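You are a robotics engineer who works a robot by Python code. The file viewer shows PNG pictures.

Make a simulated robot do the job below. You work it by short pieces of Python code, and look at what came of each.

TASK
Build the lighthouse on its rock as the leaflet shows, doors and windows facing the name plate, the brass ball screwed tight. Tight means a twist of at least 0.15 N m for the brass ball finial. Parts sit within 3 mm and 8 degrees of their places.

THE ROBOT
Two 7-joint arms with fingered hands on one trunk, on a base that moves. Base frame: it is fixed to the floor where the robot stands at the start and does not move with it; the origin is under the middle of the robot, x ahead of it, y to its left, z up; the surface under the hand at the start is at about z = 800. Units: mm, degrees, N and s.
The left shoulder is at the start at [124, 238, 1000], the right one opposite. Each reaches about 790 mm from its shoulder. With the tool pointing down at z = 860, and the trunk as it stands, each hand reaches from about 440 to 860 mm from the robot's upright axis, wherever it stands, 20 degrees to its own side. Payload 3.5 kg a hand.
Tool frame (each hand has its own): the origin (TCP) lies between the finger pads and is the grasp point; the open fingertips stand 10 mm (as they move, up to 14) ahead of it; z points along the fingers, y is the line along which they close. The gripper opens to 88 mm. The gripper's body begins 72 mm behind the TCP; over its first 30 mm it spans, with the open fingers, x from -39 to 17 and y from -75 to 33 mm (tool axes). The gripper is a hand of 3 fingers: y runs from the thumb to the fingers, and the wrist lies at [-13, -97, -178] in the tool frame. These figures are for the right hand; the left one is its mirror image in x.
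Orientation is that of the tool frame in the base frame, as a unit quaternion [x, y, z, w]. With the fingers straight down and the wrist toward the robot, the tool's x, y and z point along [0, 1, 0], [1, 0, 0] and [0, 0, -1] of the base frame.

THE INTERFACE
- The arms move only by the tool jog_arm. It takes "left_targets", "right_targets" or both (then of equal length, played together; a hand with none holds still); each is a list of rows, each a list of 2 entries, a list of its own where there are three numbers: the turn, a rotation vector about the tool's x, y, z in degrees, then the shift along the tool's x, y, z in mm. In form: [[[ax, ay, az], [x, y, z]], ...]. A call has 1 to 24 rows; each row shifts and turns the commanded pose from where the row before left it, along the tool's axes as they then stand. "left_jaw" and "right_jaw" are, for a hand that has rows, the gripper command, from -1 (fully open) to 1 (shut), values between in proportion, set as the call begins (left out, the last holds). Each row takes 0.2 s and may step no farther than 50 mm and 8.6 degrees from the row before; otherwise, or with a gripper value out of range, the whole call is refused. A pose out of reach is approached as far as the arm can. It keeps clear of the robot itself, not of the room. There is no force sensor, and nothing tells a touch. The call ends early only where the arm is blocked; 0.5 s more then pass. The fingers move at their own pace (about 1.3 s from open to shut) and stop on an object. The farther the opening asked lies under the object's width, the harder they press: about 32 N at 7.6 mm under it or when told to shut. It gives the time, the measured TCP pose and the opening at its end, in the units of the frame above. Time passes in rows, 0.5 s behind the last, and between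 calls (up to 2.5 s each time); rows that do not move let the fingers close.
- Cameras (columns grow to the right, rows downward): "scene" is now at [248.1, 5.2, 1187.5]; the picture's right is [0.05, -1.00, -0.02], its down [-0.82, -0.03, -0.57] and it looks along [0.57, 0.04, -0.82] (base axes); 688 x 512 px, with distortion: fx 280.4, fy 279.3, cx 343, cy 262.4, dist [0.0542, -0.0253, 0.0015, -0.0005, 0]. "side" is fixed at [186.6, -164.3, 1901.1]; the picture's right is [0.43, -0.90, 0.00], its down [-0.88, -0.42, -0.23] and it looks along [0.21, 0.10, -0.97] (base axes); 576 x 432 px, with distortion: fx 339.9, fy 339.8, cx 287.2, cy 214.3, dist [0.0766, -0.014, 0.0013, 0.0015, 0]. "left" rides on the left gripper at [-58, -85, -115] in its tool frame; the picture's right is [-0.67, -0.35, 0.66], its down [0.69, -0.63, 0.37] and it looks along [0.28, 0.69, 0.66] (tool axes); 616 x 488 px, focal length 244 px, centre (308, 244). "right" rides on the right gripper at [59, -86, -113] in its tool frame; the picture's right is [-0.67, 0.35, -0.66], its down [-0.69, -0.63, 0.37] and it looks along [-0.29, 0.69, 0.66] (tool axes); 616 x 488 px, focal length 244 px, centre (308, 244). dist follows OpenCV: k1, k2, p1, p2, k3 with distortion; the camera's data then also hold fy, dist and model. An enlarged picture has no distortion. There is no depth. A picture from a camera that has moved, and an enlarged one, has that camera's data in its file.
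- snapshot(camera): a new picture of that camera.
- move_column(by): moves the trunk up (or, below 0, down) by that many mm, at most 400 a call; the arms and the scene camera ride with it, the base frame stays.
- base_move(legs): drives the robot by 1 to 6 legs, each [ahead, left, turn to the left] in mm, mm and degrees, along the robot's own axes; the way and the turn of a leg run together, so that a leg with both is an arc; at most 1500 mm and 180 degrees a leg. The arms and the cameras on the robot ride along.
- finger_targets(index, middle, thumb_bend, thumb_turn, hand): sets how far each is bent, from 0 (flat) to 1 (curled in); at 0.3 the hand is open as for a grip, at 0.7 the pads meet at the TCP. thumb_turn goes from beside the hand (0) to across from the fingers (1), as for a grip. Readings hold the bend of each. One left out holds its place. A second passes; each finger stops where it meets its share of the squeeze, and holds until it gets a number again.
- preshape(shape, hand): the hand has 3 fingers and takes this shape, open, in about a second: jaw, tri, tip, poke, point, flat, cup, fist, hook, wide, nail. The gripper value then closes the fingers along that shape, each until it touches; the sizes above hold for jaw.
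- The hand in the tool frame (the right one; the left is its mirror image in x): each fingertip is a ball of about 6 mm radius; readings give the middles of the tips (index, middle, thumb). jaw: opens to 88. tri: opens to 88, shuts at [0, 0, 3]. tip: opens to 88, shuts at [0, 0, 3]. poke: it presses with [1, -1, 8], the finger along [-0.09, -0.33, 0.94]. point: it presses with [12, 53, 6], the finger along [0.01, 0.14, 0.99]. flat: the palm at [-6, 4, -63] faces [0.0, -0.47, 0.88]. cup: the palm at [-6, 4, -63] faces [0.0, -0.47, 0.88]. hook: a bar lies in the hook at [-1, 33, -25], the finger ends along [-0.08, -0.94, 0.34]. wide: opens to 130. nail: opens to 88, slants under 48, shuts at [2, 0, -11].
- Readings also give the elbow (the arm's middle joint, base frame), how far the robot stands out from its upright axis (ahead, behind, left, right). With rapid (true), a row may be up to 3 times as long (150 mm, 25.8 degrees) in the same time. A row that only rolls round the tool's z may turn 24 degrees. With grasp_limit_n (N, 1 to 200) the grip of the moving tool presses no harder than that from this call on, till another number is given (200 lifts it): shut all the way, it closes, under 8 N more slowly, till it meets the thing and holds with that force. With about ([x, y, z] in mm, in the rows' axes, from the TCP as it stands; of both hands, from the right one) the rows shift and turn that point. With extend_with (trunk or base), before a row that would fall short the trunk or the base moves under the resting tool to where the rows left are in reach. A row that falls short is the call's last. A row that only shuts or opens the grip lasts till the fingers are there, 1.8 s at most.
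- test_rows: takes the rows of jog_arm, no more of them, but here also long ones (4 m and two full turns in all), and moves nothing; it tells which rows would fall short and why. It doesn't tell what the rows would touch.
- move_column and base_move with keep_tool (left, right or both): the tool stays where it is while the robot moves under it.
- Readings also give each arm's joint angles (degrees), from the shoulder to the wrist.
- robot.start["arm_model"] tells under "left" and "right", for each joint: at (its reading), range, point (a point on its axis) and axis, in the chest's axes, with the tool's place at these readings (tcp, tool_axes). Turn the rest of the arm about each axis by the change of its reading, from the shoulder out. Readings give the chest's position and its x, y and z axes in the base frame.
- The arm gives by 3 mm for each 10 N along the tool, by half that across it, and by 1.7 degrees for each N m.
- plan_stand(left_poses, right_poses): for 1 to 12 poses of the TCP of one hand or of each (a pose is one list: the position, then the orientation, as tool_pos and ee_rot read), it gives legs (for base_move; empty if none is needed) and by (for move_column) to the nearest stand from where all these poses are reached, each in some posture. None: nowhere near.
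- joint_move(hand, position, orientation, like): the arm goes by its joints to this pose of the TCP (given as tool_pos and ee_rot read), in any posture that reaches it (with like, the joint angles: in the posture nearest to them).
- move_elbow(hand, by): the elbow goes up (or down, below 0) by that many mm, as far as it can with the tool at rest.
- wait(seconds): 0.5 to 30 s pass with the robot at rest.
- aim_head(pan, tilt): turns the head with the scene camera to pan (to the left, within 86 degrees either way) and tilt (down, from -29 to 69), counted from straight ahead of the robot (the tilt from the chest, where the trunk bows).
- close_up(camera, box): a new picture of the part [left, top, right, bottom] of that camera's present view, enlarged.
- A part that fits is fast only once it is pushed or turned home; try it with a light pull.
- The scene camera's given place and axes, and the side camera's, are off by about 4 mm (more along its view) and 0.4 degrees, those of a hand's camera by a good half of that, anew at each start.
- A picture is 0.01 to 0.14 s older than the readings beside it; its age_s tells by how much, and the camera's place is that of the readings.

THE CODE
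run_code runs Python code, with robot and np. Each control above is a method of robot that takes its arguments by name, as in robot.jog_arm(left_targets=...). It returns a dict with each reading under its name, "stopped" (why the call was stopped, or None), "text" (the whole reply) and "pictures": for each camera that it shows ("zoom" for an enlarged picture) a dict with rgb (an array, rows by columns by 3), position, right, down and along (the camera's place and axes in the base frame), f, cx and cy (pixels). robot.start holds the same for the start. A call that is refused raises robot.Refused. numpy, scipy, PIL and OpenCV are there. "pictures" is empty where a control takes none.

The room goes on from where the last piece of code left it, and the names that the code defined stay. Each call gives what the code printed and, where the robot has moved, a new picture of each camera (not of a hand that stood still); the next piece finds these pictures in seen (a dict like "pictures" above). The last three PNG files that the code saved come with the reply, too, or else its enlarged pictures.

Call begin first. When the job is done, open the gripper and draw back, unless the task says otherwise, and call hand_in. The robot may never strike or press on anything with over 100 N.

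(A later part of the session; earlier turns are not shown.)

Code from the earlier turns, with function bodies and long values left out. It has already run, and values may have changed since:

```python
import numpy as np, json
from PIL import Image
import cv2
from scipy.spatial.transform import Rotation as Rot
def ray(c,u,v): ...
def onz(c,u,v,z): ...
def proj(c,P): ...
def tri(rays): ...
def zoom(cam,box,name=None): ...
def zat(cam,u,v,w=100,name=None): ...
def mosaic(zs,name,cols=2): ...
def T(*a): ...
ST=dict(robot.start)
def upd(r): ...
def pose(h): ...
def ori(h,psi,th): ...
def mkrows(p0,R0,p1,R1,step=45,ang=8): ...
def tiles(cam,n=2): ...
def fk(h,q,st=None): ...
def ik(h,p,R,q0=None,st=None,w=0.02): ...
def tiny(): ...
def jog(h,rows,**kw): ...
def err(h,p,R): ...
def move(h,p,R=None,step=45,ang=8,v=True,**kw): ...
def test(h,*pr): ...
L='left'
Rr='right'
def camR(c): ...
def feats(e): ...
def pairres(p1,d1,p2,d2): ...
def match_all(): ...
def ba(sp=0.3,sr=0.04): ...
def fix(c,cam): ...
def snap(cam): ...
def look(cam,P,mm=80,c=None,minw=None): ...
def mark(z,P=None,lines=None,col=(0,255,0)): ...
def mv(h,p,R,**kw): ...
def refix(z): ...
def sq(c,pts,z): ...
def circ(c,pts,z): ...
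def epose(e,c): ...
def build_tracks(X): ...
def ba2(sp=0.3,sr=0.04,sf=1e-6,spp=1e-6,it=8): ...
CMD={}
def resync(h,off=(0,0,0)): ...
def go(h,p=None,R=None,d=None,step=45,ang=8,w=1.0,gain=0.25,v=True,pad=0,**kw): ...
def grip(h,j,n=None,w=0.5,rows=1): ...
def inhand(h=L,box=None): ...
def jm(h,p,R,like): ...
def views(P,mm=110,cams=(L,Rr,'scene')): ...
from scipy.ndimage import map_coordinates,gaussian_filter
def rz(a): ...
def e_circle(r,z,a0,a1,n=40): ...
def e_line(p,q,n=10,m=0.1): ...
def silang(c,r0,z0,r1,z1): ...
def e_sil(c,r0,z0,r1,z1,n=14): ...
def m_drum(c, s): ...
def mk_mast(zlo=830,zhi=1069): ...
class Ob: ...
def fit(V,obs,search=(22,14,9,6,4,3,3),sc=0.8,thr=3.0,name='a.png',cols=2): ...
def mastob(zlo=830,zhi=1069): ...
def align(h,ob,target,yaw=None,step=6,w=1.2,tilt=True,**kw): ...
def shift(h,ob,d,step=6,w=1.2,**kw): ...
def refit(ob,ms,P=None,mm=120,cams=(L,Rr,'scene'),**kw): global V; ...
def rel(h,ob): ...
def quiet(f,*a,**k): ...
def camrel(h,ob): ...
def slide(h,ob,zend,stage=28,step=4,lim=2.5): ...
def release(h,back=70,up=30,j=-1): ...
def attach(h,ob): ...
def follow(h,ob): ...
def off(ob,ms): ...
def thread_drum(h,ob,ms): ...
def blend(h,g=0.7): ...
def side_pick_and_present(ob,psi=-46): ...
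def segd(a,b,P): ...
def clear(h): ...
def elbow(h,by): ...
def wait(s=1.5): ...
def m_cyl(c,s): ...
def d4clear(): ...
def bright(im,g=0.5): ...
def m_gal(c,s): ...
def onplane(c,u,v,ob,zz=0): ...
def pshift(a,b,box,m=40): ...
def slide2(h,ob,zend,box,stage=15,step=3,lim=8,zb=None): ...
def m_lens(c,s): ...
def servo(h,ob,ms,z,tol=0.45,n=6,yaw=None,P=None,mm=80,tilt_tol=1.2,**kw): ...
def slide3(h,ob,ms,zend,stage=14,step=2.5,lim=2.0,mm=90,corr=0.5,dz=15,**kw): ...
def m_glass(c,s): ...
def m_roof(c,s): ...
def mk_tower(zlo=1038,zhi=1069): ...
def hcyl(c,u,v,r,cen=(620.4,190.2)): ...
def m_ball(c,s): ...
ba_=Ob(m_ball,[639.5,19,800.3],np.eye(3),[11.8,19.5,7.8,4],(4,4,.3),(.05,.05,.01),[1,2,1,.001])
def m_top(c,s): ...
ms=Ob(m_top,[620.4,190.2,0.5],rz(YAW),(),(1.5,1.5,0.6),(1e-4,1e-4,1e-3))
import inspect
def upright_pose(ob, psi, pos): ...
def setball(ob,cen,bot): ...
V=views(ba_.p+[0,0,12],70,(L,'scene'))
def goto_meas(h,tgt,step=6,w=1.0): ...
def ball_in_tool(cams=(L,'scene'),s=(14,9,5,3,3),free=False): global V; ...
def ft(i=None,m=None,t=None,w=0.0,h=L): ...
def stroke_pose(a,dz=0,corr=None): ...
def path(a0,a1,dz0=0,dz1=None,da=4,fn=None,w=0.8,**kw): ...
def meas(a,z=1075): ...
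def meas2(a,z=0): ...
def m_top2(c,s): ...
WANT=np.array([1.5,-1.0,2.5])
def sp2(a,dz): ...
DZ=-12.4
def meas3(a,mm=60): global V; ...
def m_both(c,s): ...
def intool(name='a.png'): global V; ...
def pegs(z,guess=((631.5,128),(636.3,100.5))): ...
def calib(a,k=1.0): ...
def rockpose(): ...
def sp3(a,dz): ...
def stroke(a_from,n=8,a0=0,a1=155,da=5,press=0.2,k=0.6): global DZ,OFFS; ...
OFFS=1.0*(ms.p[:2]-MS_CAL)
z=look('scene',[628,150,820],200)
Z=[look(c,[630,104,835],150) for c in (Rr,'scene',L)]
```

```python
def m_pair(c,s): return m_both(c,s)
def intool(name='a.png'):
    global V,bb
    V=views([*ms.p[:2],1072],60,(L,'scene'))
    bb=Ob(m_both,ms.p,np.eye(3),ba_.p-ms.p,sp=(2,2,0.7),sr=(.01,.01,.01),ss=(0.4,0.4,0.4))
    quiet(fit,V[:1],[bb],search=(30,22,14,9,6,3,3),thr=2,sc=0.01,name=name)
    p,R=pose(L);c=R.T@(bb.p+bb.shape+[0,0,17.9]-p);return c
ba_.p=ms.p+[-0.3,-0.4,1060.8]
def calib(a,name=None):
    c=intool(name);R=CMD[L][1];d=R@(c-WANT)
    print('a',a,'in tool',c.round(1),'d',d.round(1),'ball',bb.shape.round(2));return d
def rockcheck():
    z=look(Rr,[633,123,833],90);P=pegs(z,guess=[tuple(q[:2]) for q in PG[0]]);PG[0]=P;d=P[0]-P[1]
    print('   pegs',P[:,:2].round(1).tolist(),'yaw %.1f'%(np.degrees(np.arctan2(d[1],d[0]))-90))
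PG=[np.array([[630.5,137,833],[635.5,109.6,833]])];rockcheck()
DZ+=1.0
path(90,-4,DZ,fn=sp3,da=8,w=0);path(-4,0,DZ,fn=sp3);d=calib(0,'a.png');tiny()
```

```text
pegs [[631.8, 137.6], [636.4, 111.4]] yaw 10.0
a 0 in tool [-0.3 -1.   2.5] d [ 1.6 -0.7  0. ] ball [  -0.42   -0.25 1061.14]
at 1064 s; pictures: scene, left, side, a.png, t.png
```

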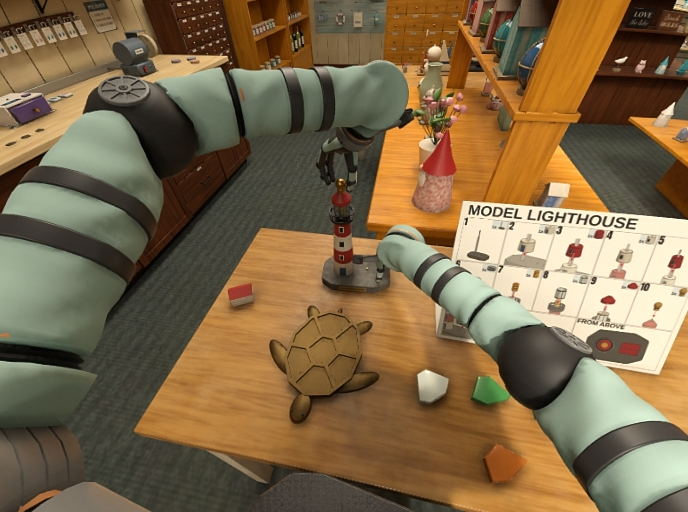

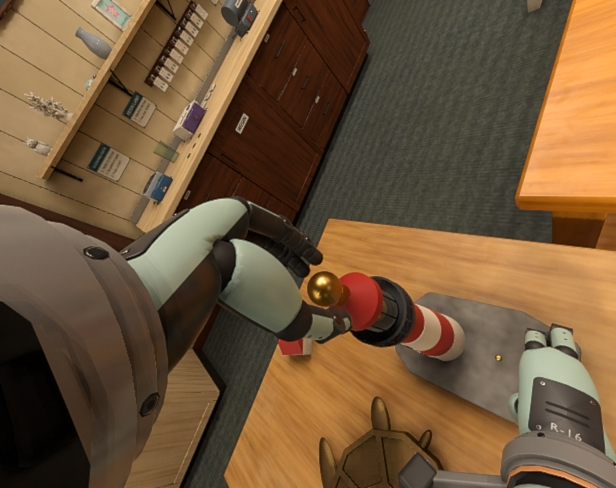

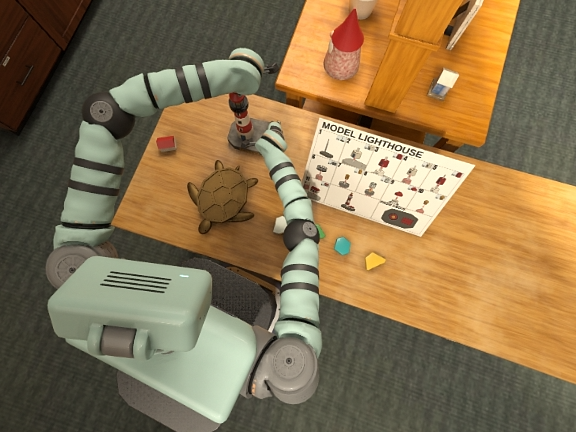

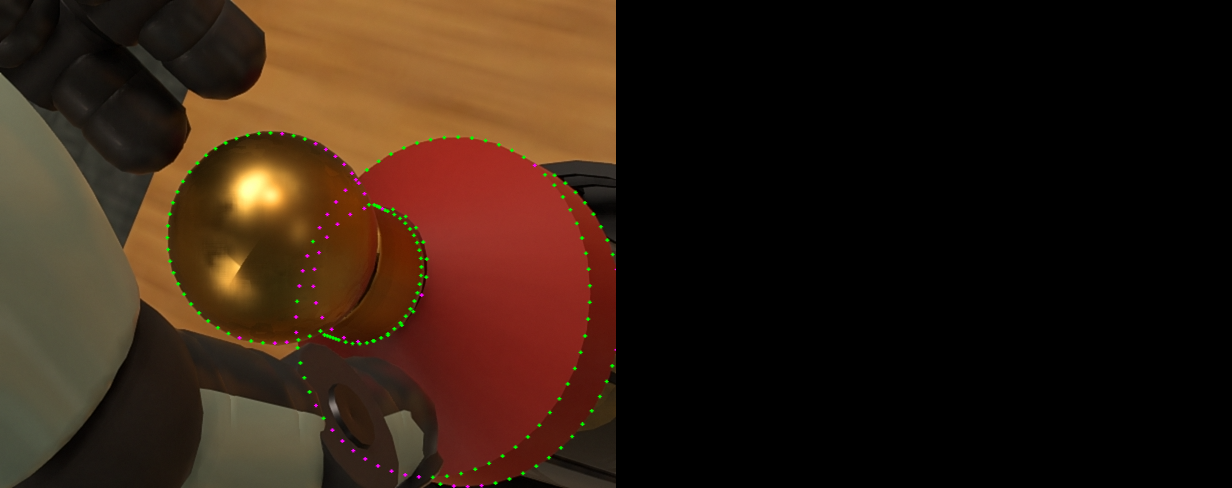

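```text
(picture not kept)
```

```python
def logstep(a):
    e,r=err(L,*CMD[L]);print('  a',a,'err',e.round(1),'rot',r.round(2),'w',ST['left_gripper_width'],ST['left_fingertips'])
def tstroke(n,a0=0,a1=150,st=30,da=5,ddz=-0.4):
    global DZ
    logstep('open');quiet(grip,L,1,n,w=0.5);logstep(a0);Z=[inhand(L)]
    for a in np.arange(a0+st,a1+.1,st):
        dz=DZ+ddz*st/(a1-a0);path(a-st,a,DZ,dz,fn=sp3,da=da,w=0.5);DZ=dz;logstep(a);Z.append(inhand(L))
    rockcheck();quiet(grip,L,0.15,w=0.6);logstep('open');calib(a1);return Z
OFFS+=[0.5,0];path(0,0,DZ,fn=sp3,w=0.2)
Z=tstroke(10);mosaic([z['rgb'][150:488,130:520] for z in Z],'a.png',3);mosaic(V,'b.png');tiny()
```

```text
a open err [-1.7 -1.1  0.7] rot [ 0.12 -0.5  -0.18] w 36.6 [[-4.7, 23.7, 2.4], [8.6, 24.9, 3.8], [-0.1, -26.3, 3.6]]
  a 0 err [-1.4 -1.3  0.3] rot [ 0.15 -0.39  0.04] w 12.1 [[-4.2, 10.3, 4.8], [10.2, 7.9, 2.4], [0.4, -18.1, 1.8]]
  a 30.0 err [-2.   0.4 -0.3] rot [-0.   -0.26 -0.03] w 11.6 [[-5.0, 11.0, 3.5], [9.8, 8.0, 4.1], [0.3, -18.4, 2.2]]
  a 60.0 err [-0.1  0.3  0.2] rot [ 0.09 -0.24 -0.06] w 13.2 [[-5.0, 8.6, 4.2], [9.3, 7.8, 2.1], [-0.3, -18.4, 1.7]]
  a 90.0 err [-0.3 -0.1 -0.2] rot [-0.19 -0.12 -0.  ] w 13.2 [[-4.8, 10.6, 3.3], [9.0, 8.5, 3.6], [-0.3, -18.4, 1.7]]
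  a 120.0 err [ 0.6 -2.8  0.1] rot [-0.08 -0.51  0.06] w 12.4 [[-4.4, 11.8, 3.9], [9.0, 8.8, 4.4], [0.0, -16.4, 1.9]]
  a 150.0 err [-0.1 -3.2  0.4] rot [-0.32 -0.47  0.04] w 12.1 [[-4.4, 11.8, 3.9], [8.6, 8.9, 4.4], [0.0, -16.4, 1.9]]
   pegs [[631.3, 135.3], [636.7, 109.2]] yaw 11.6
  a open err [-1.4  0.8  1.6] rot [-0.1  -0.23 -0.07] w 38.6 [[-4.7, 24.8, 3.2], [7.9, 25.6, 3.3], [-0.5, -25.7, 1.1]]
a 150 in tool [0.  1.7 2.9] d [-1.2 -2.8 -0.4] ball [  -0.31   -0.34 1061.01]
at 1080 s; pictures: scene, left, side, a.png, b.png, t.png
```

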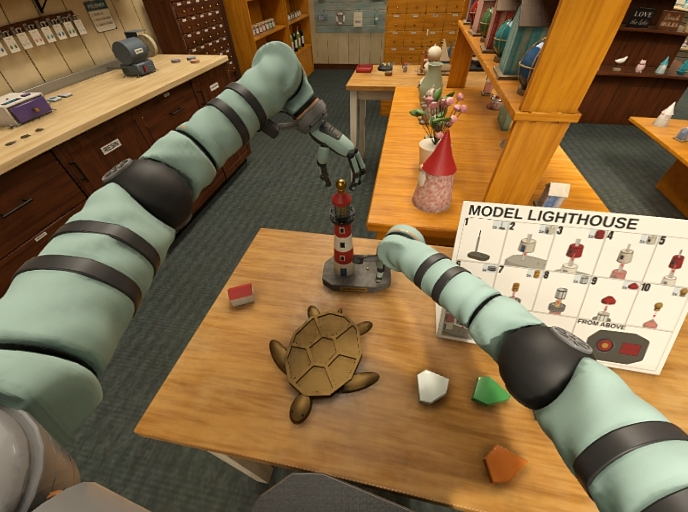

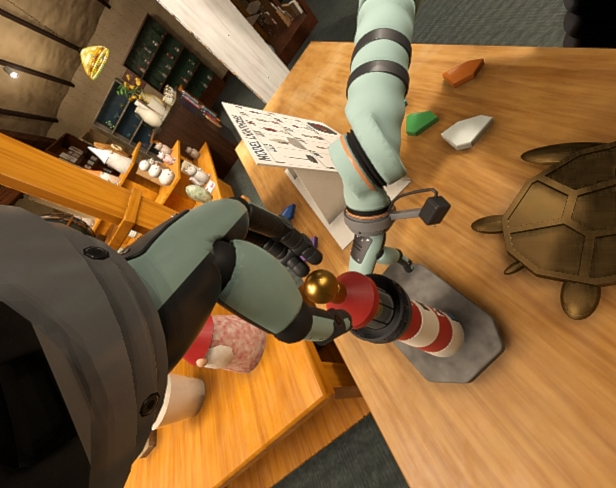

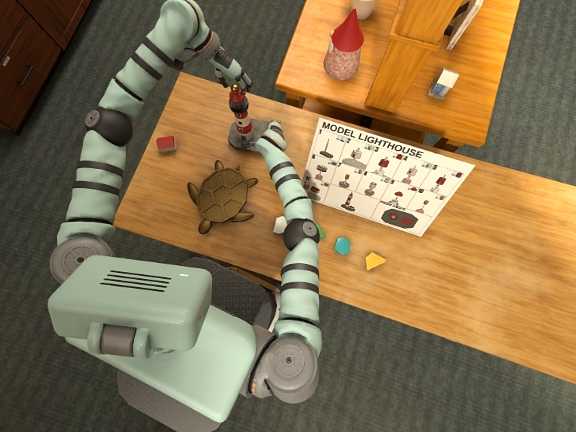

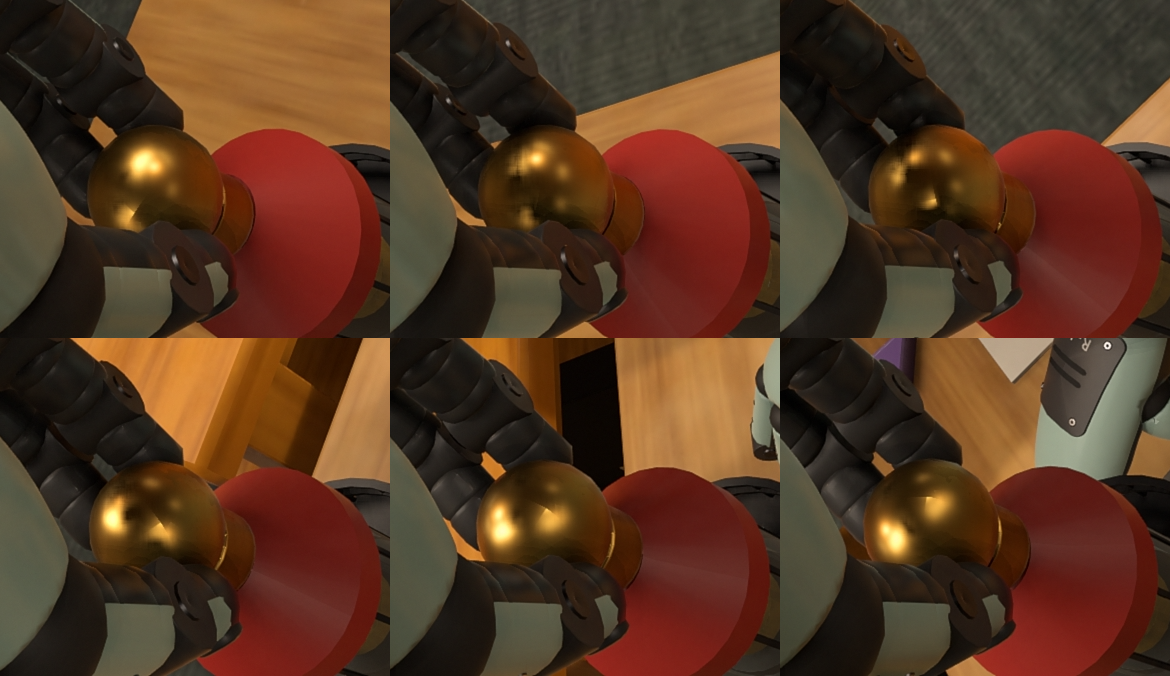

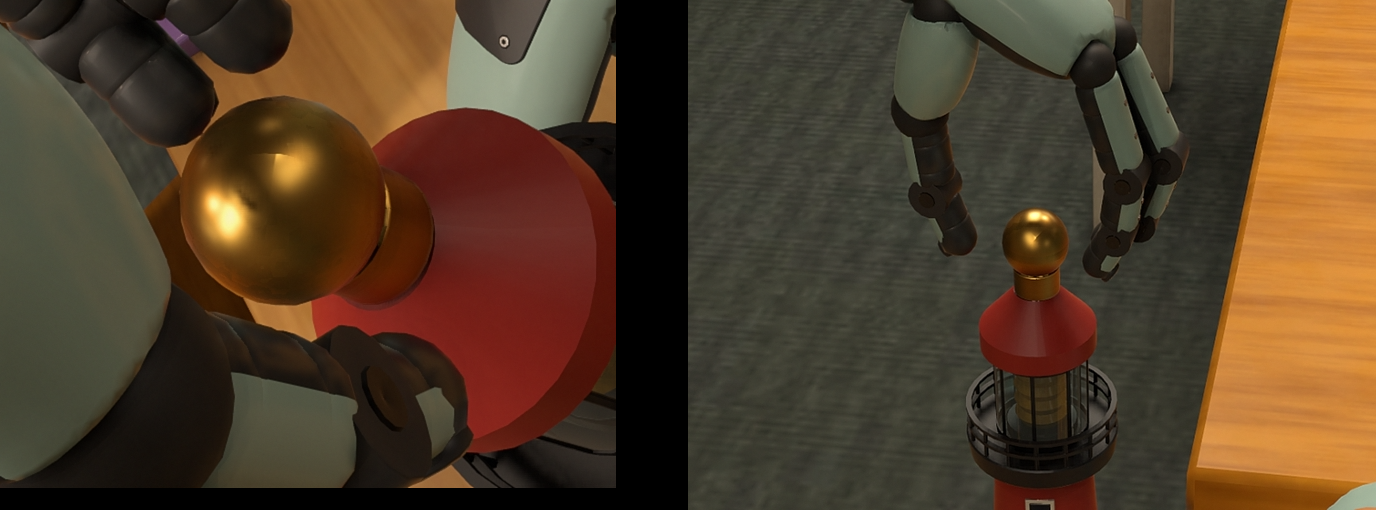

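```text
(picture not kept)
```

```python
OFFS+=[-0.3,-1.5]
path(150,-4,DZ,fn=sp3,da=8,w=0);path(-4,0,DZ,fn=sp3);d=calib(0)
Z=tstroke(14,st=15,ddz=-0.3);mosaic([z['rgb'][150:488,130:520] for z in Z[::2]],'a.png',3);mosaic(V,'b.png');tiny()
```

```text
a 0 in tool [ 0.7 -0.9  2.9] d [ 0.7 -0.3 -0.4] ball [  -0.38   -0.37 1060.87]
  a open err [-2.7  0.1  0.8] rot [ 0.15 -0.39 -0.18] w 38.6 [[-4.7, 24.8, 3.2], [7.9, 25.6, 3.3], [-0.5, -25.7, 1.1]]
  a 0 err [-1.9  0.6  0.6] rot [ 0.15 -0.39 -0.18] w 16.6 [[-5.5, 10.7, 3.8], [9.1, 8.4, 2.8], [0.2, -17.8, 2.7]]
  a 15.0 err [-2.7  0.7 -1.7] rot [ 0.03 -0.25  0.01] w 13.7 [[-5.5, 10.7, 3.8], [9.1, 8.4, 2.8], [0.2, -17.8, 2.7]]
  a 30.0 err [-1.4  1.4 -1. ] rot [ 0.04 -0.41 -0.13] w 13.7 [[-5.5, 10.7, 3.8], [10.2, 8.9, 3.6], [0.6, -16.6, 1.8]]
  a 45.0 err [-2.1  0.1 -0.4] rot [-0.08 -0.51 -0.05] w 13.7 [[-5.5, 10.7, 3.8], [10.2, 8.9, 3.6], [0.6, -16.6, 1.8]]
  a 60.0 err [-2.3 -0.1 -0.1] rot [-0.23 -0.42 -0.22] w 13.6 [[-5.5, 10.7, 3.8], [10.2, 8.9, 3.6], [0.6, -16.6, 1.8]]
  a 75.0 err [-1.9 -0.6 -1. ] rot [ 0.05 -0.41 -0.23] w 13.6 [[-5.5, 10.7, 3.8], [10.3, 10.4, 3.4], [0.6, -16.6, 1.8]]
  a 90.0 err [-1.4  0.5 -1.1] rot [-0.11 -0.47 -0.07] w 13.7 [[-5.5, 10.7, 3.8], [10.3, 10.4, 3.4], [0.4, -17.0, 2.5]]
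  a 105.0 err [-0.2 -0.3 -0.9] rot [-0.21 -0.35  0.16] w 13.7 [[-5.1, 11.8, 3.0], [10.3, 10.4, 3.4], [0.4, -15.8, 2.0]]
  a 120.0 err [ 0.1 -0.3 -0.4] rot [-0.3  -0.57  0.02] w 13.0 [[-6.0, 11.0, 3.7], [9.9, 9.8, 3.8], [1.5, -16.2, 2.2]]
  a 135.0 err [-0.9 -0.5 -0.6] rot [-0.03 -0.47 -0.08] w 12.9 [[-5.3, 11.0, 3.4], [9.9, 9.8, 3.8], [0.2, -16.0, 2.6]]
  a 150.0 err [-0.7 -1.1 -0.6] rot [-0.34 -0.13 -0.07] w 12.9 [[-5.3, 11.0, 3.4], [10.9, 9.1, 3.4], [-0.6, -15.6, 2.1]]
   pegs [[630.7, 135.8], [636.4, 110.1]] yaw 12.5
  a open err [-1.3  0.8  0. ] rot [-0.22 -0.24 -0.19] w 38.2 [[-5.0, 24.1, 2.9], [9.2, 25.6, 3.0], [0.6, -26.2, 2.1]]
a 150 in tool [ 1.  -0.1  0.7] d [-0.4 -0.9  1.8] ball [  -0.45   -0.18 1060.86]
at 1107 s; pictures: scene, side, a.png, b.png, t.png
```

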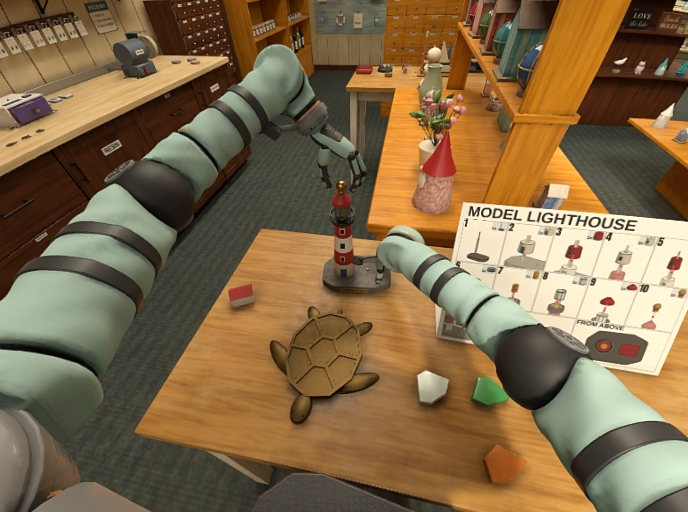

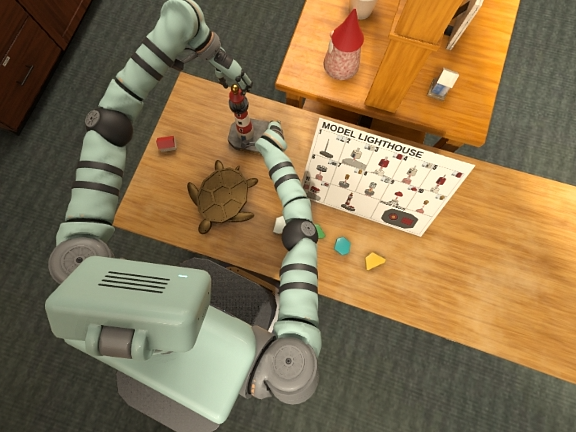

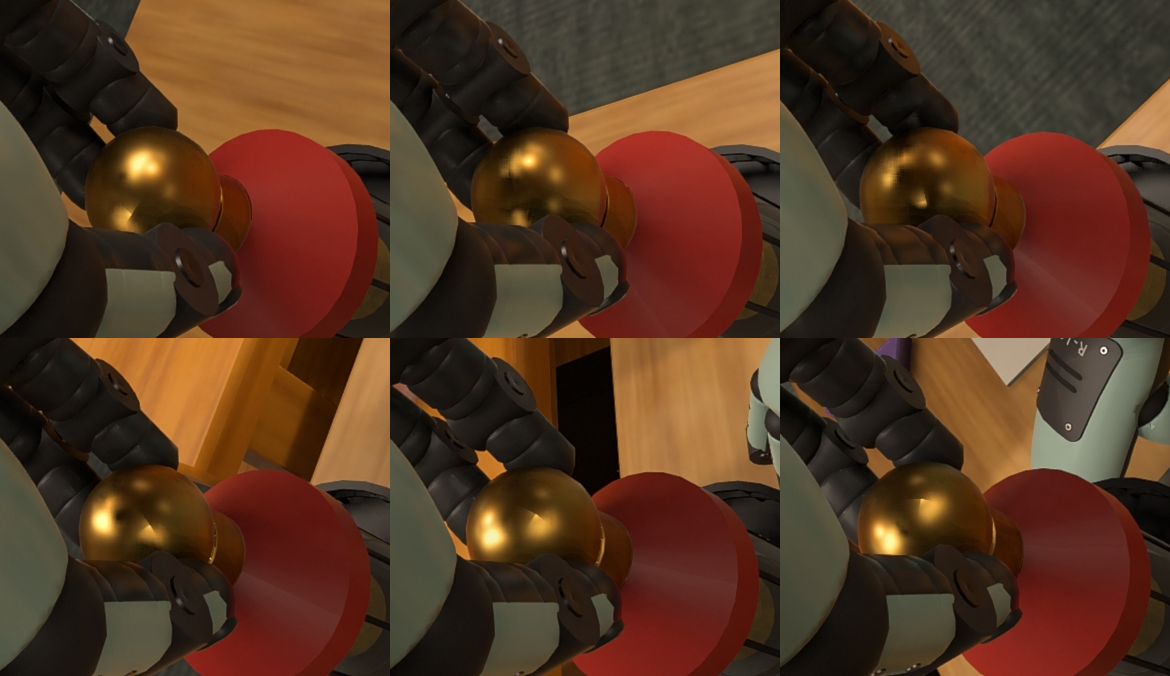

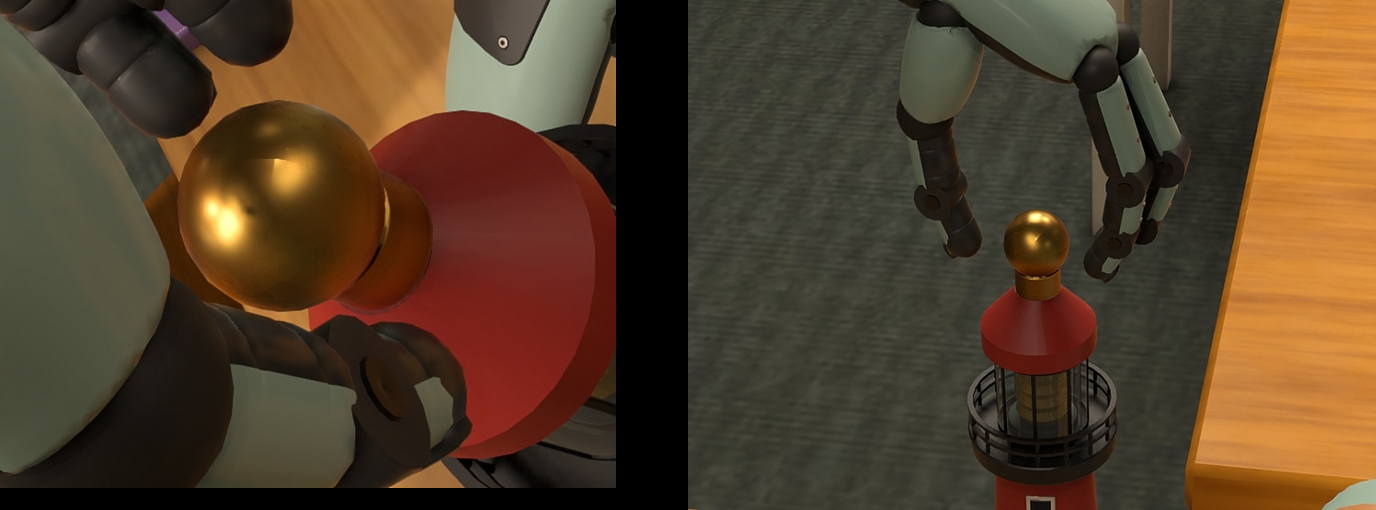

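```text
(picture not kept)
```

```python
def camrot(a,b):
    # rotation of the camera between two full pictures, from far features; returned in base axes (deg)
    g0,g1=[cv2.cvtColor(x['rgb'],cv2.COLOR_RGB2GRAY) for x in (a,b)]
    pts=cv2.goodFeaturesToTrack(g0,800,0.005,5);P=pts[:,0]
    def rays(c,P): 
        r=np.c_[(P[:,0]+.5-c['cx'])/c['f'],(P[:,1]+.5-c['cy'])/c['f'],np.ones(len(P))];r/=np.linalg.norm(r,axis=1,keepdims=True);return r@np.array([a['right'],a['down'],a['along']])
    q,ok,_=cv2.calcOpticalFlowPyrLK(g0,g1,pts,None,winSize=(13,13),maxLevel=2);Q=q[:,0]
    r0,r1=rays(a,P),rays(a,Q)
    hand=(P[:,0]<350)&(P[:,1]>185)
    m=(ok[:,0]==1)&~hand&(r0[:,2]>-0.55)
    r0,r1=r0[m],r1[m];w=np.ones(len(r0))
    for it in range(8):
        R,_=Rot.align_vectors(r0,r1,weights=w);e=np.linalg.norm(R.apply(r1)-r0,axis=1)*a['f'];w=1/(1+(e/0.15)**2)
    return R.as_rotvec(degrees=True),int((e<0.3).sum()),len(e)
def tstroke(n,a0=0,a1=150,st=30,da=5,ddz=0.0):
    global DZ,FULL
    logstep('open');quiet(grip,L,1,n,w=0.5);logstep(a0);Z=[inhand(L)];FULL={}
    for a in np.arange(a0+st,a1+.1,st):
        dz=DZ+ddz*st/(a1-a0);path(a-st,a,DZ,dz,fn=sp3,da=da,w=0.5);DZ=dz;logstep(a);Z.append(inhand(L));FULL[a]=snap(L)
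    rockcheck();quiet(grip,L,0.15,w=0.6);logstep('open');f1=snap(L);print('spring-back',camrot(FULL[a],f1));calib(a1);return Z
DZ+=0.8
path(150,-4,DZ,fn=sp3,da=8,w=0);path(-4,0,DZ,fn=sp3);d=calib(0)
Z=tstroke(14,a1=120,st=15);mosaic([z['rgb'][150:488,130:520] for z in Z],'a.png',3);mosaic(V,'b.png');tiny()
```

```text
a 0 in tool [1.9 1.4 3.5] d [ 0.6  2.3 -1. ] ball [  -0.35   -0.51 1060.71]
  a open err [-3.3 -1.1  1.1] rot [ 0.2  -0.16 -0.07] w 38.2 [[-5.0, 24.1, 2.9], [9.2, 25.6, 3.0], [0.6, -26.2, 2.1]]
  a 0 err [-3.1 -1.1  0.9] rot [ 0.2  -0.16 -0.07] w 15.3 [[-3.8, 10.9, 2.7], [10.3, 9.1, 2.8], [-0.1, -18.6, 1.7]]
  a 15.0 err [-2.3  1.2  0.7] rot [ 0.04  0.11 -0.13] w 14.0 [[-4.9, 11.3, 2.9], [9.2, 8.9, 3.9], [0.7, -18.5, 2.4]]
  a 30.0 err [-2.4  0.9 -0.4] rot [-0.06 -0.36 -0.18] w 13.7 [[-4.9, 11.3, 2.9], [10.3, 8.6, 4.2], [0.7, -18.5, 2.4]]
  a 45.0 err [-2.   1.1  0.1] rot [-0.23 -0.12 -0.21] w 13.7 [[-3.6, 10.7, 2.3], [10.2, 8.7, 4.1], [1.3, -17.6, 1.9]]
  a 60.0 err [-2.1  1.2  0.2] rot [-0.13 -0.65  0.11] w 14.8 [[-4.9, 11.9, 3.6], [9.3, 9.0, 2.7], [0.0, -18.7, 2.2]]
  a 75.0 err [-2.7  0.8  2.1] rot [-0.03 -0.32  0.02] w 14.1 [[-6.4, 10.4, 2.7], [10.0, 8.9, 4.1], [0.9, -16.7, 2.3]]
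  a 90.0 err [-1.7 -0.4  0.7] rot [-0.39 -0.25 -0.07] w 14.1 [[-6.4, 10.4, 2.7], [9.7, 10.3, 4.1], [0.9, -17.1, 2.8]]
  a 105.0 err [-1.1 -0.4  0.8] rot [-0.26 -0.25 -0.1 ] w 14.1 [[-6.4, 10.4, 2.7], [9.6, 9.0, 4.0], [-0.2, -17.0, 2.0]]
  a 120.0 err [-2.  -0.9  2.2] rot [-0.33 -0.47 -0.09] w 14.3 [[-4.7, 11.0, 2.5], [9.3, 9.1, 3.9], [0.4, -15.2, 1.9]]
   pegs [[631.4, 136.8], [637.3, 111.0]] yaw 12.7
  a open err [-3.3  0.4  0. ] rot [-0.04 -0.25 -0.09] w 38.4 [[-4.3, 24.8, 2.8], [9.0, 25.5, 3.1], [1.0, -25.8, 2.0]]
spring-back (array([ 0.21,  0.15, -0.07]), 224, 468)
a 120 in tool [ 1.5 -1.6  2.9] d [-0.3  0.5 -0.4] ball [  -0.49   -0.26 1060.74]
at 1130 s; pictures: scene, left, side, a.png, b.png, t.png
```

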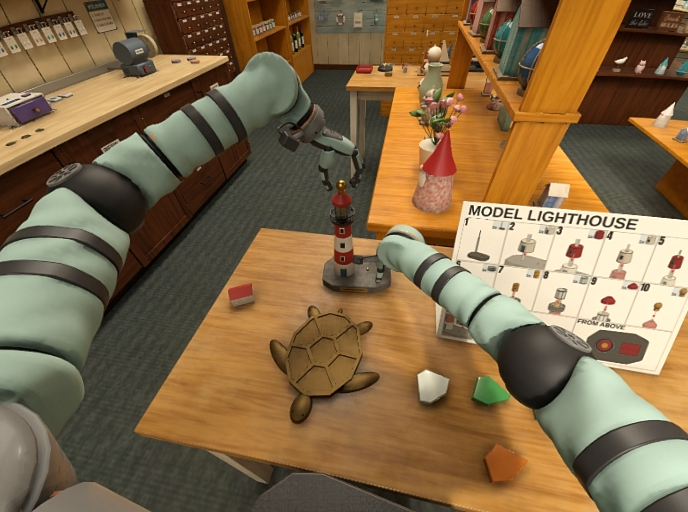

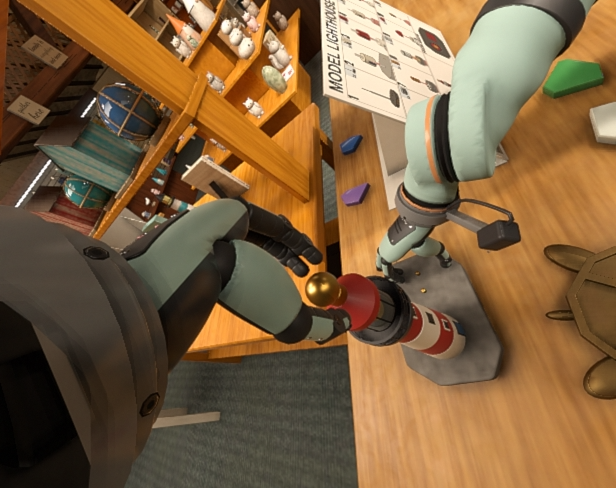

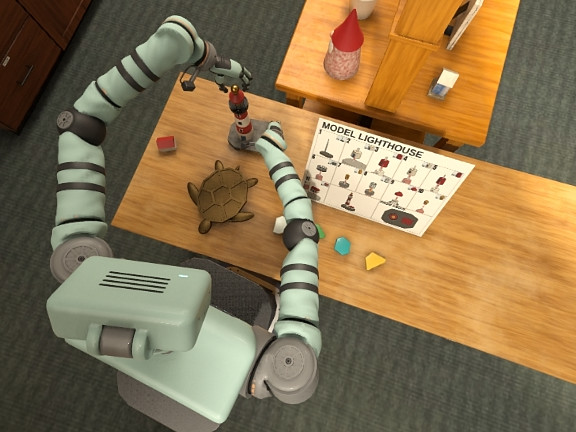

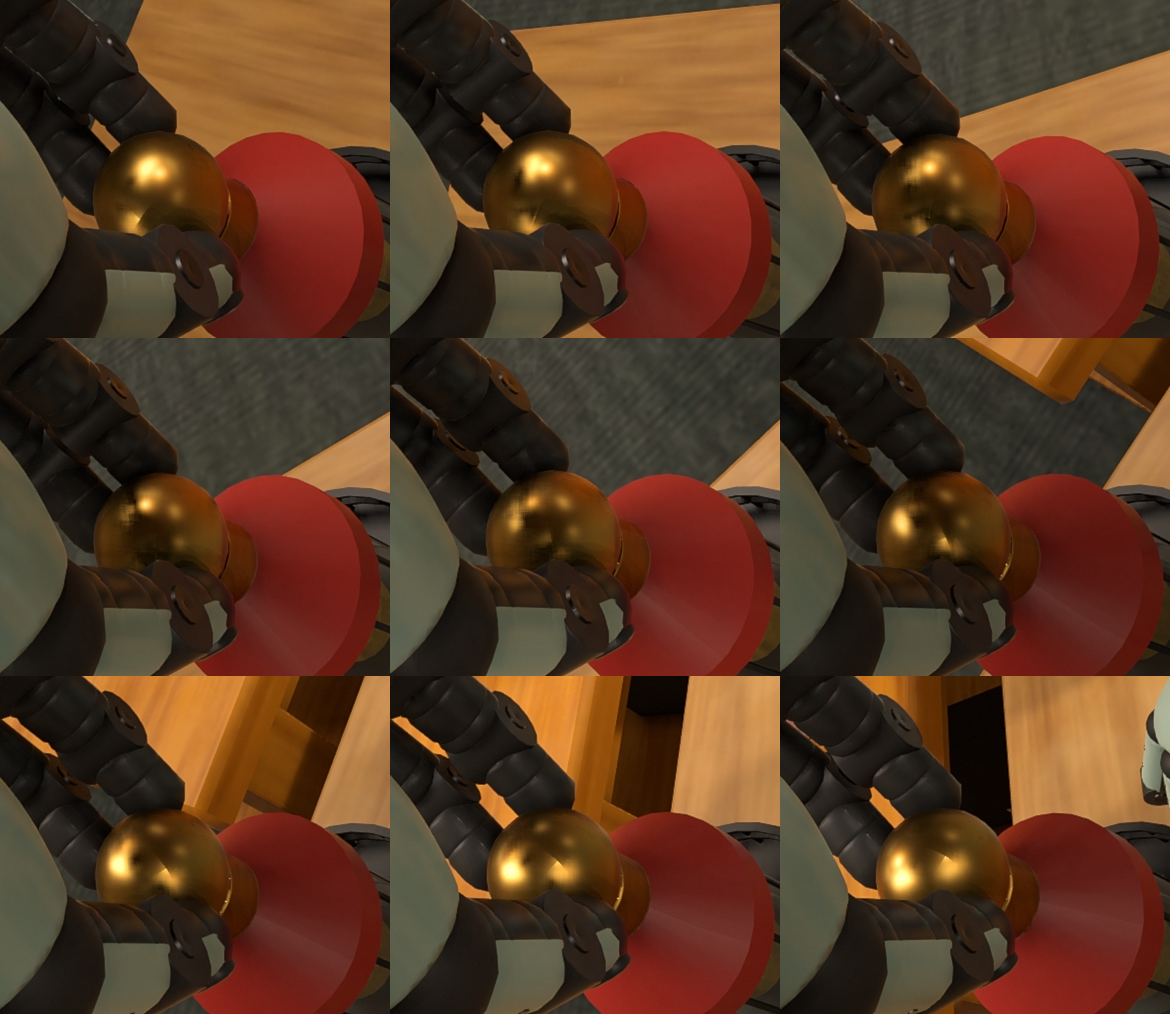

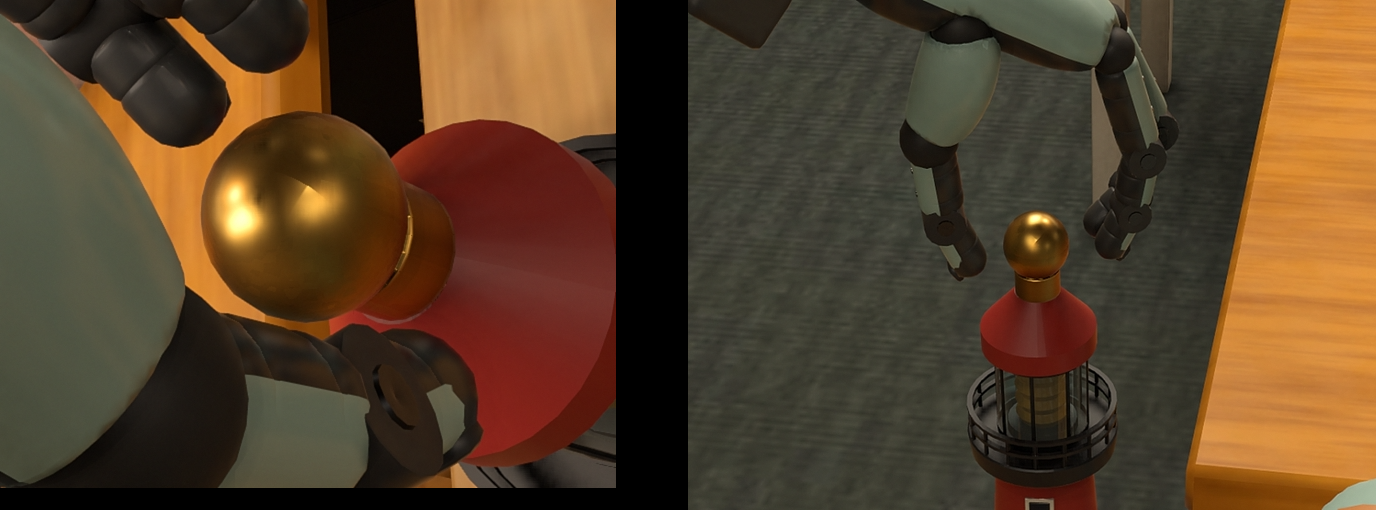

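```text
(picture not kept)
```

```python
def m_both2(c,s):
    E=m_top2(c,());E=[E[0],E[1]]+E[3:] if False else E;o=np.array(s)
    return E+[(p+o,t) for p,t in m_ball(c-o,[11.25,17.9,7.95,4])[:1]]
def height(z,name=None):
    b=Ob(m_both2,ms.p,np.eye(3),[-0.38,-0.35,1060.6],sp=(2,2,1.5),sr=(.01,.01,.01),ss=(0.001,0.001,2))
    quiet(fit,[z],[b],search=(22,14,9,6,3,2,2),thr=2,sc=0.01,name=name);return b.shape[2]
Z9=Z
print([round(height(z),2) for z in Z9])
path(120,-4,DZ,fn=sp3,da=8,w=0);path(-4,0,DZ,fn=sp3);d=calib(0);Vopen10=V[0]
zo=inhand(L);print(height(zo,'a.png'),height(V[0]));tiny()
```

```text
[np.float64(1060.57), np.float64(1060.54), np.float64(1059.93), np.float64(1060.44), np.float64(1060.61), np.float64(1056.28), np.float64(1055.99), np.float64(1055.72), np.float64(1063.5)]
a 0 in tool [-0.8  1.7  0.7] d [3.2 1.5 1.8] ball [  -0.21   -0.07 1061.02]
1063.0833562697178 1061.110398256116
at 1135 s; pictures: scene, left, side, a.png, t.png
```

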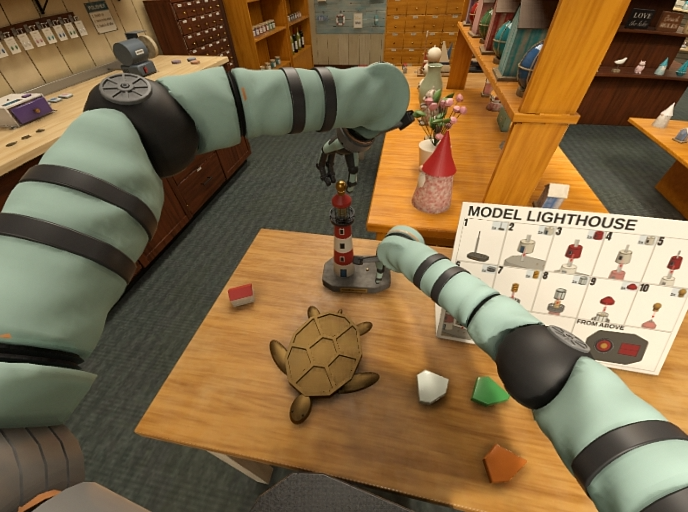

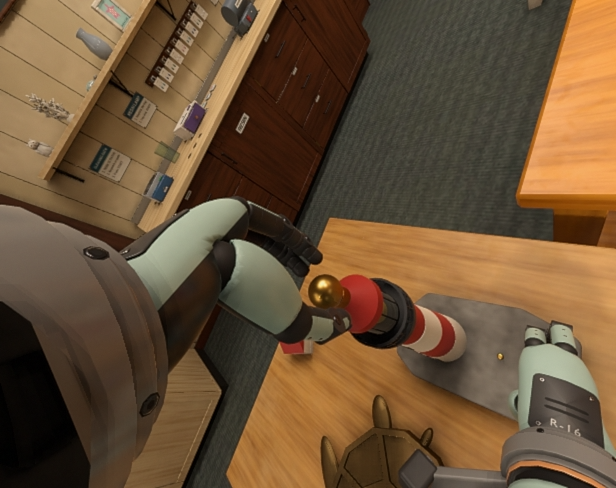

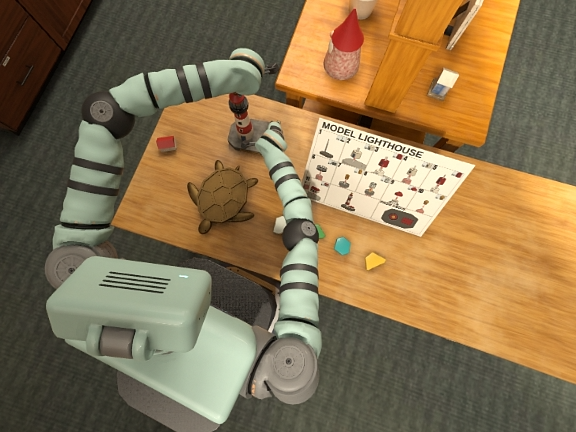

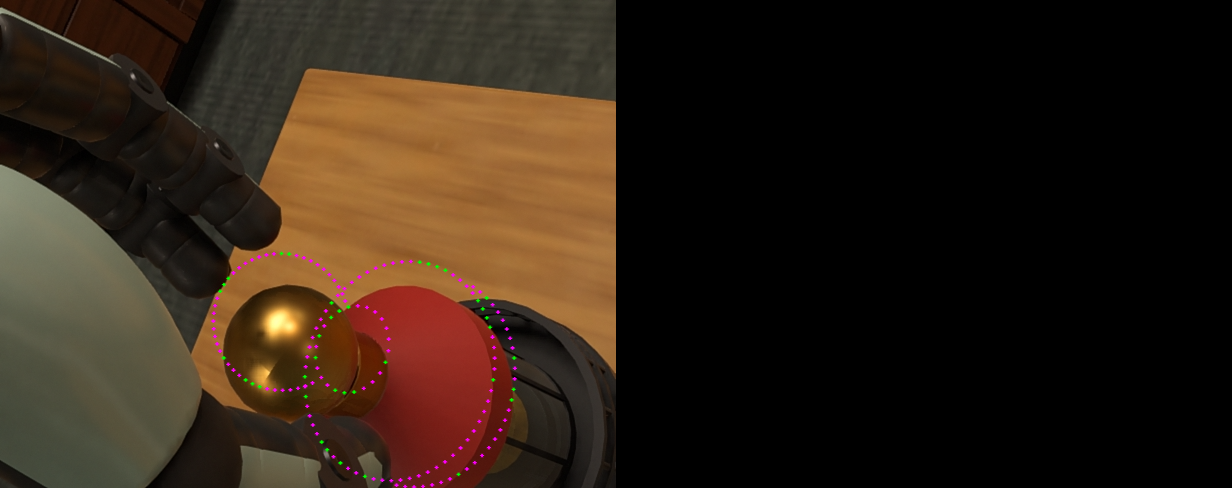

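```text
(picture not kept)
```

```python
print(bb.p,ms.p)
zs=look('scene',[*ms.p[:2],1065],50)
b=Ob(m_both,ms.p,np.eye(3),[-0.38,-0.35,1060.4],sp=(2,2,0.5),sr=(.01,.01,.01),ss=(0.3,0.3,1))
fit([zs],[b],search=(14,9,6,3,2),thr=2,sc=0.01,name='b.png')
im=Vopen10['rgb'][90:400,130:480];Image.fromarray(cv2.resize(im,None,fx=3,fy=3,interpolation=cv2.INTER_CUBIC)).save('a.png');tiny()
```

```text
[620.85 200.71   1.11] [620.44 199.36   0.93]
ob 0 p [617.38 198.22   0.53] tilt [-0. -0.] yaw -0.0 shape [  -0.39   -0.34 1060.2 ] sd [0.64 0.3  0.44 0.01 0.01 0.01]
inliers 0.87 cam [0. 0. 0.]
at 1135 s; pictures: b.png, a.png, t.png
```

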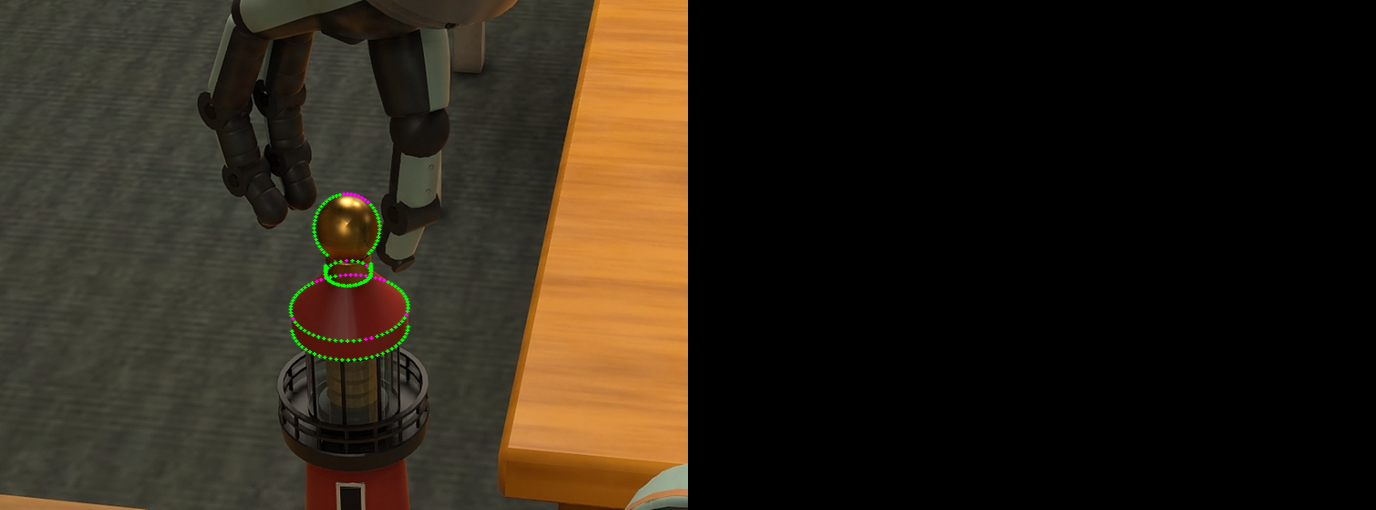

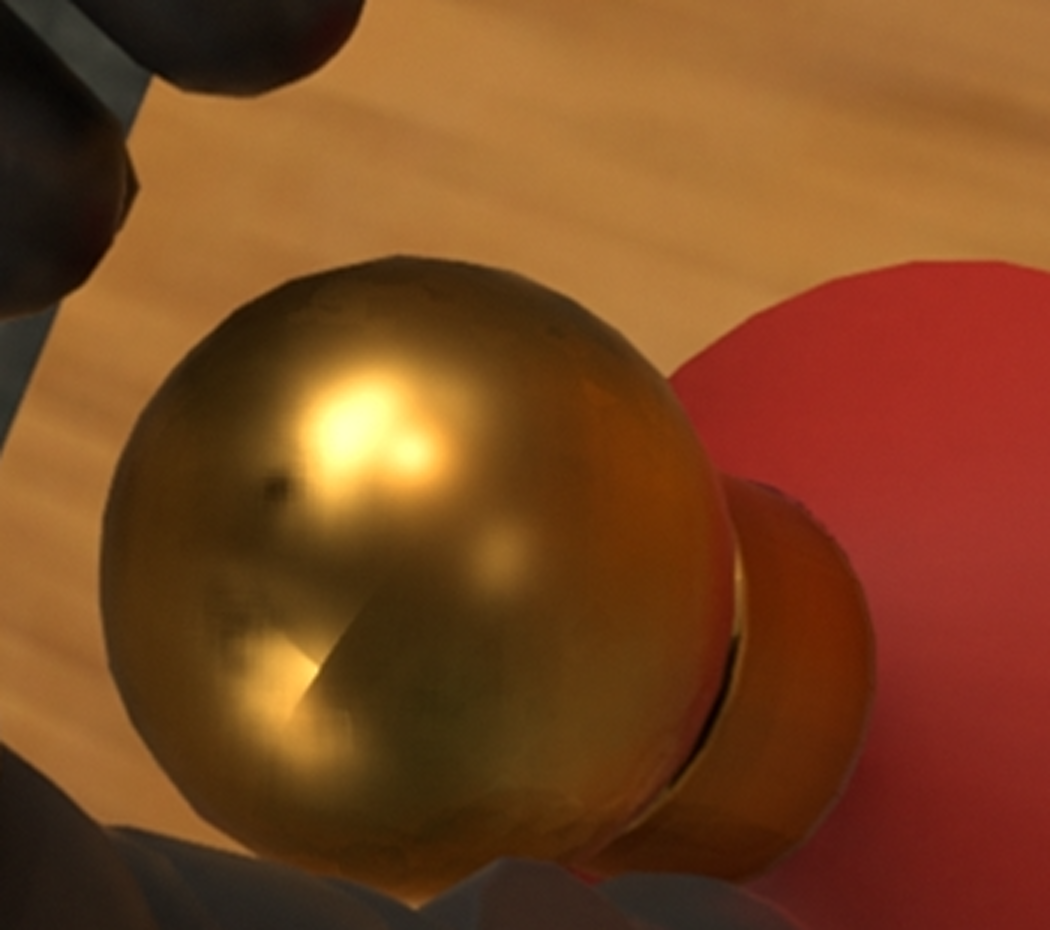

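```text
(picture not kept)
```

```python
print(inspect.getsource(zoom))
BB=[272,250,375,332]
def hz(): return fix(zoom(L,BB),L)
def prof(z,c0=None):
    im=np.sqrt(z['rgb'].astype(float)*255);IM=[gaussian_filter(im[...,k],0.8) for k in range(3)]
    if c0 is None:
        g=cv2.GaussianBlur(cv2.cvtColor(z['rgb'],cv2.COLOR_RGB2GRAY),(0,0),1.2)
        cs=cv2.HoughCircles(g,cv2.HOUGH_GRADIENT,1,200,param1=25,param2=8,minRadius=100,maxRadius=111);c0=cs[0,0].astype(float)
    th=np.radians(np.arange(0,360,1.0));c=np.array(c0,float)
    for s in (7,4,2.5,2.5):
        k=np.arange(-s-1,s+1.01,0.125);rr=c[2]+k
        X=c[0]+np.cos(th)[:,None]*rr;Y=c[1]-np.sin(th)[:,None]*rr
        val=np.stack([map_coordinates(I,[Y,X],order=3,mode='nearest') for I in IM]);g=np.linalg.norm(val[...,8:]-val[...,:-8],axis=0);kk=k[4:-4]
        w=np.clip(g-0.6*g.max(1,keepdims=True),0,None);d=(w*kk).sum(1)/w.sum(1);gm=g.max(1)
        ok=(gm>2.5)&(np.degrees(th)>25)&(np.degrees(th)<205);A=np.c_[np.cos(th),-np.sin(th),np.ones(360)];ww=ok*1.0
        for it in range(6):
            x=np.linalg.lstsq(A*ww[:,None],d*ww,rcond=None)[0];r=d-A@x;ww=ok/(1+(r/1.0)**2)
        c=c+x
    r=np.where(ok&(abs(r)<2),r,np.nan);return r,c
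import matplotlib;matplotlib.use('Agg');import matplotlib.pyplot as plt
def plotprof(Zs,labels,name='b.png'):
    plt.figure(figsize=(13,1+0.8*len(Zs)))
    for i,z in enumerate(Zs):
        r,c=prof(z);plt.plot(r-2*i);plt.text(208,-2*i,'%s %s'%(labels[i],c.round(1)))
    plt.xlim(20,250);plt.xticks(range(20,210,10));plt.grid(axis='x');plt.tight_layout();plt.savefig(name);plt.close()
OFFS+=[1.5,1.0]
path(0,84,DZ,fn=sp3,da=8,w=0);path(84,90,DZ,fn=sp3,da=3);d=calib(90)
ZO=[hz()]
for a in range(93,109,3):
    path(a-3,a,DZ,fn=sp3,w=0.5);ZO.append(hz())
mosaic([ZO[0],ZO[-1]],'a.png');plotprof(ZO,list(range(90,109,3)));tiny()
```

```text
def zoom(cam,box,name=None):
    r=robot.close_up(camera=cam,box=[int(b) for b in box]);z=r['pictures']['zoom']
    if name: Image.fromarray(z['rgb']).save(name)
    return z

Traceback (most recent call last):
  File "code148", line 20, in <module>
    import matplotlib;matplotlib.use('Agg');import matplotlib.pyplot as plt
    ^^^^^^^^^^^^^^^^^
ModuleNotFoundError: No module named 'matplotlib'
at 1135 s; pictures: none, as the robot has not moved
```

```python
def plotprof(Zs,labels,name='b.png'):
    H=70;im=np.full((H*len(Zs)+30,1350,3),255,np.uint8);P=[]
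    for t in range(30,210,10): cv2.line(im,((t-20)*6,0),((t-20)*6,im.shape[0]),(225,225,225),1)
    for i,z in enumerate(Zs):
        r,c=prof(z);P.append(r)
        for t in range(25,205):
            if np.isfinite(r[t:t+2]).all(): cv2.line(im,((t-20)*6,int(H*(i+.6)-30*r[t])),((t-19)*6,int(H*(i+.6)-30*r[t+1])),(0,0,160),2,cv2.LINE_AA)
        cv2.putText(im,'%s %s'%(labels[i],c.round(0)),(1120,int(H*(i+.6))),0,0.5,(0,0,0),1)
    Image.fromarray(im).save(name);return np.array(P)
OFFS+=[1.5,1.0]
path(0,84,DZ,fn=sp3,da=8,w=0);path(84,90,DZ,fn=sp3,da=3);d=calib(90)
ZO=[hz()]
for a in range(93,109,3):
    path(a-3,a,DZ,fn=sp3,w=0.5);ZO.append(hz())
mosaic([ZO[0],ZO[-1]],'a.png');PO=plotprof(ZO,list(range(90,109,3)));tiny()
```

```text
a 90 in tool [-2.  -3.2  4.8] d [-3.5 -2.3 -2.3] ball [  -0.36   -0.43 1060.55]
at 1146 s; pictures: scene, left, side, a.png, b.png, t.png
```

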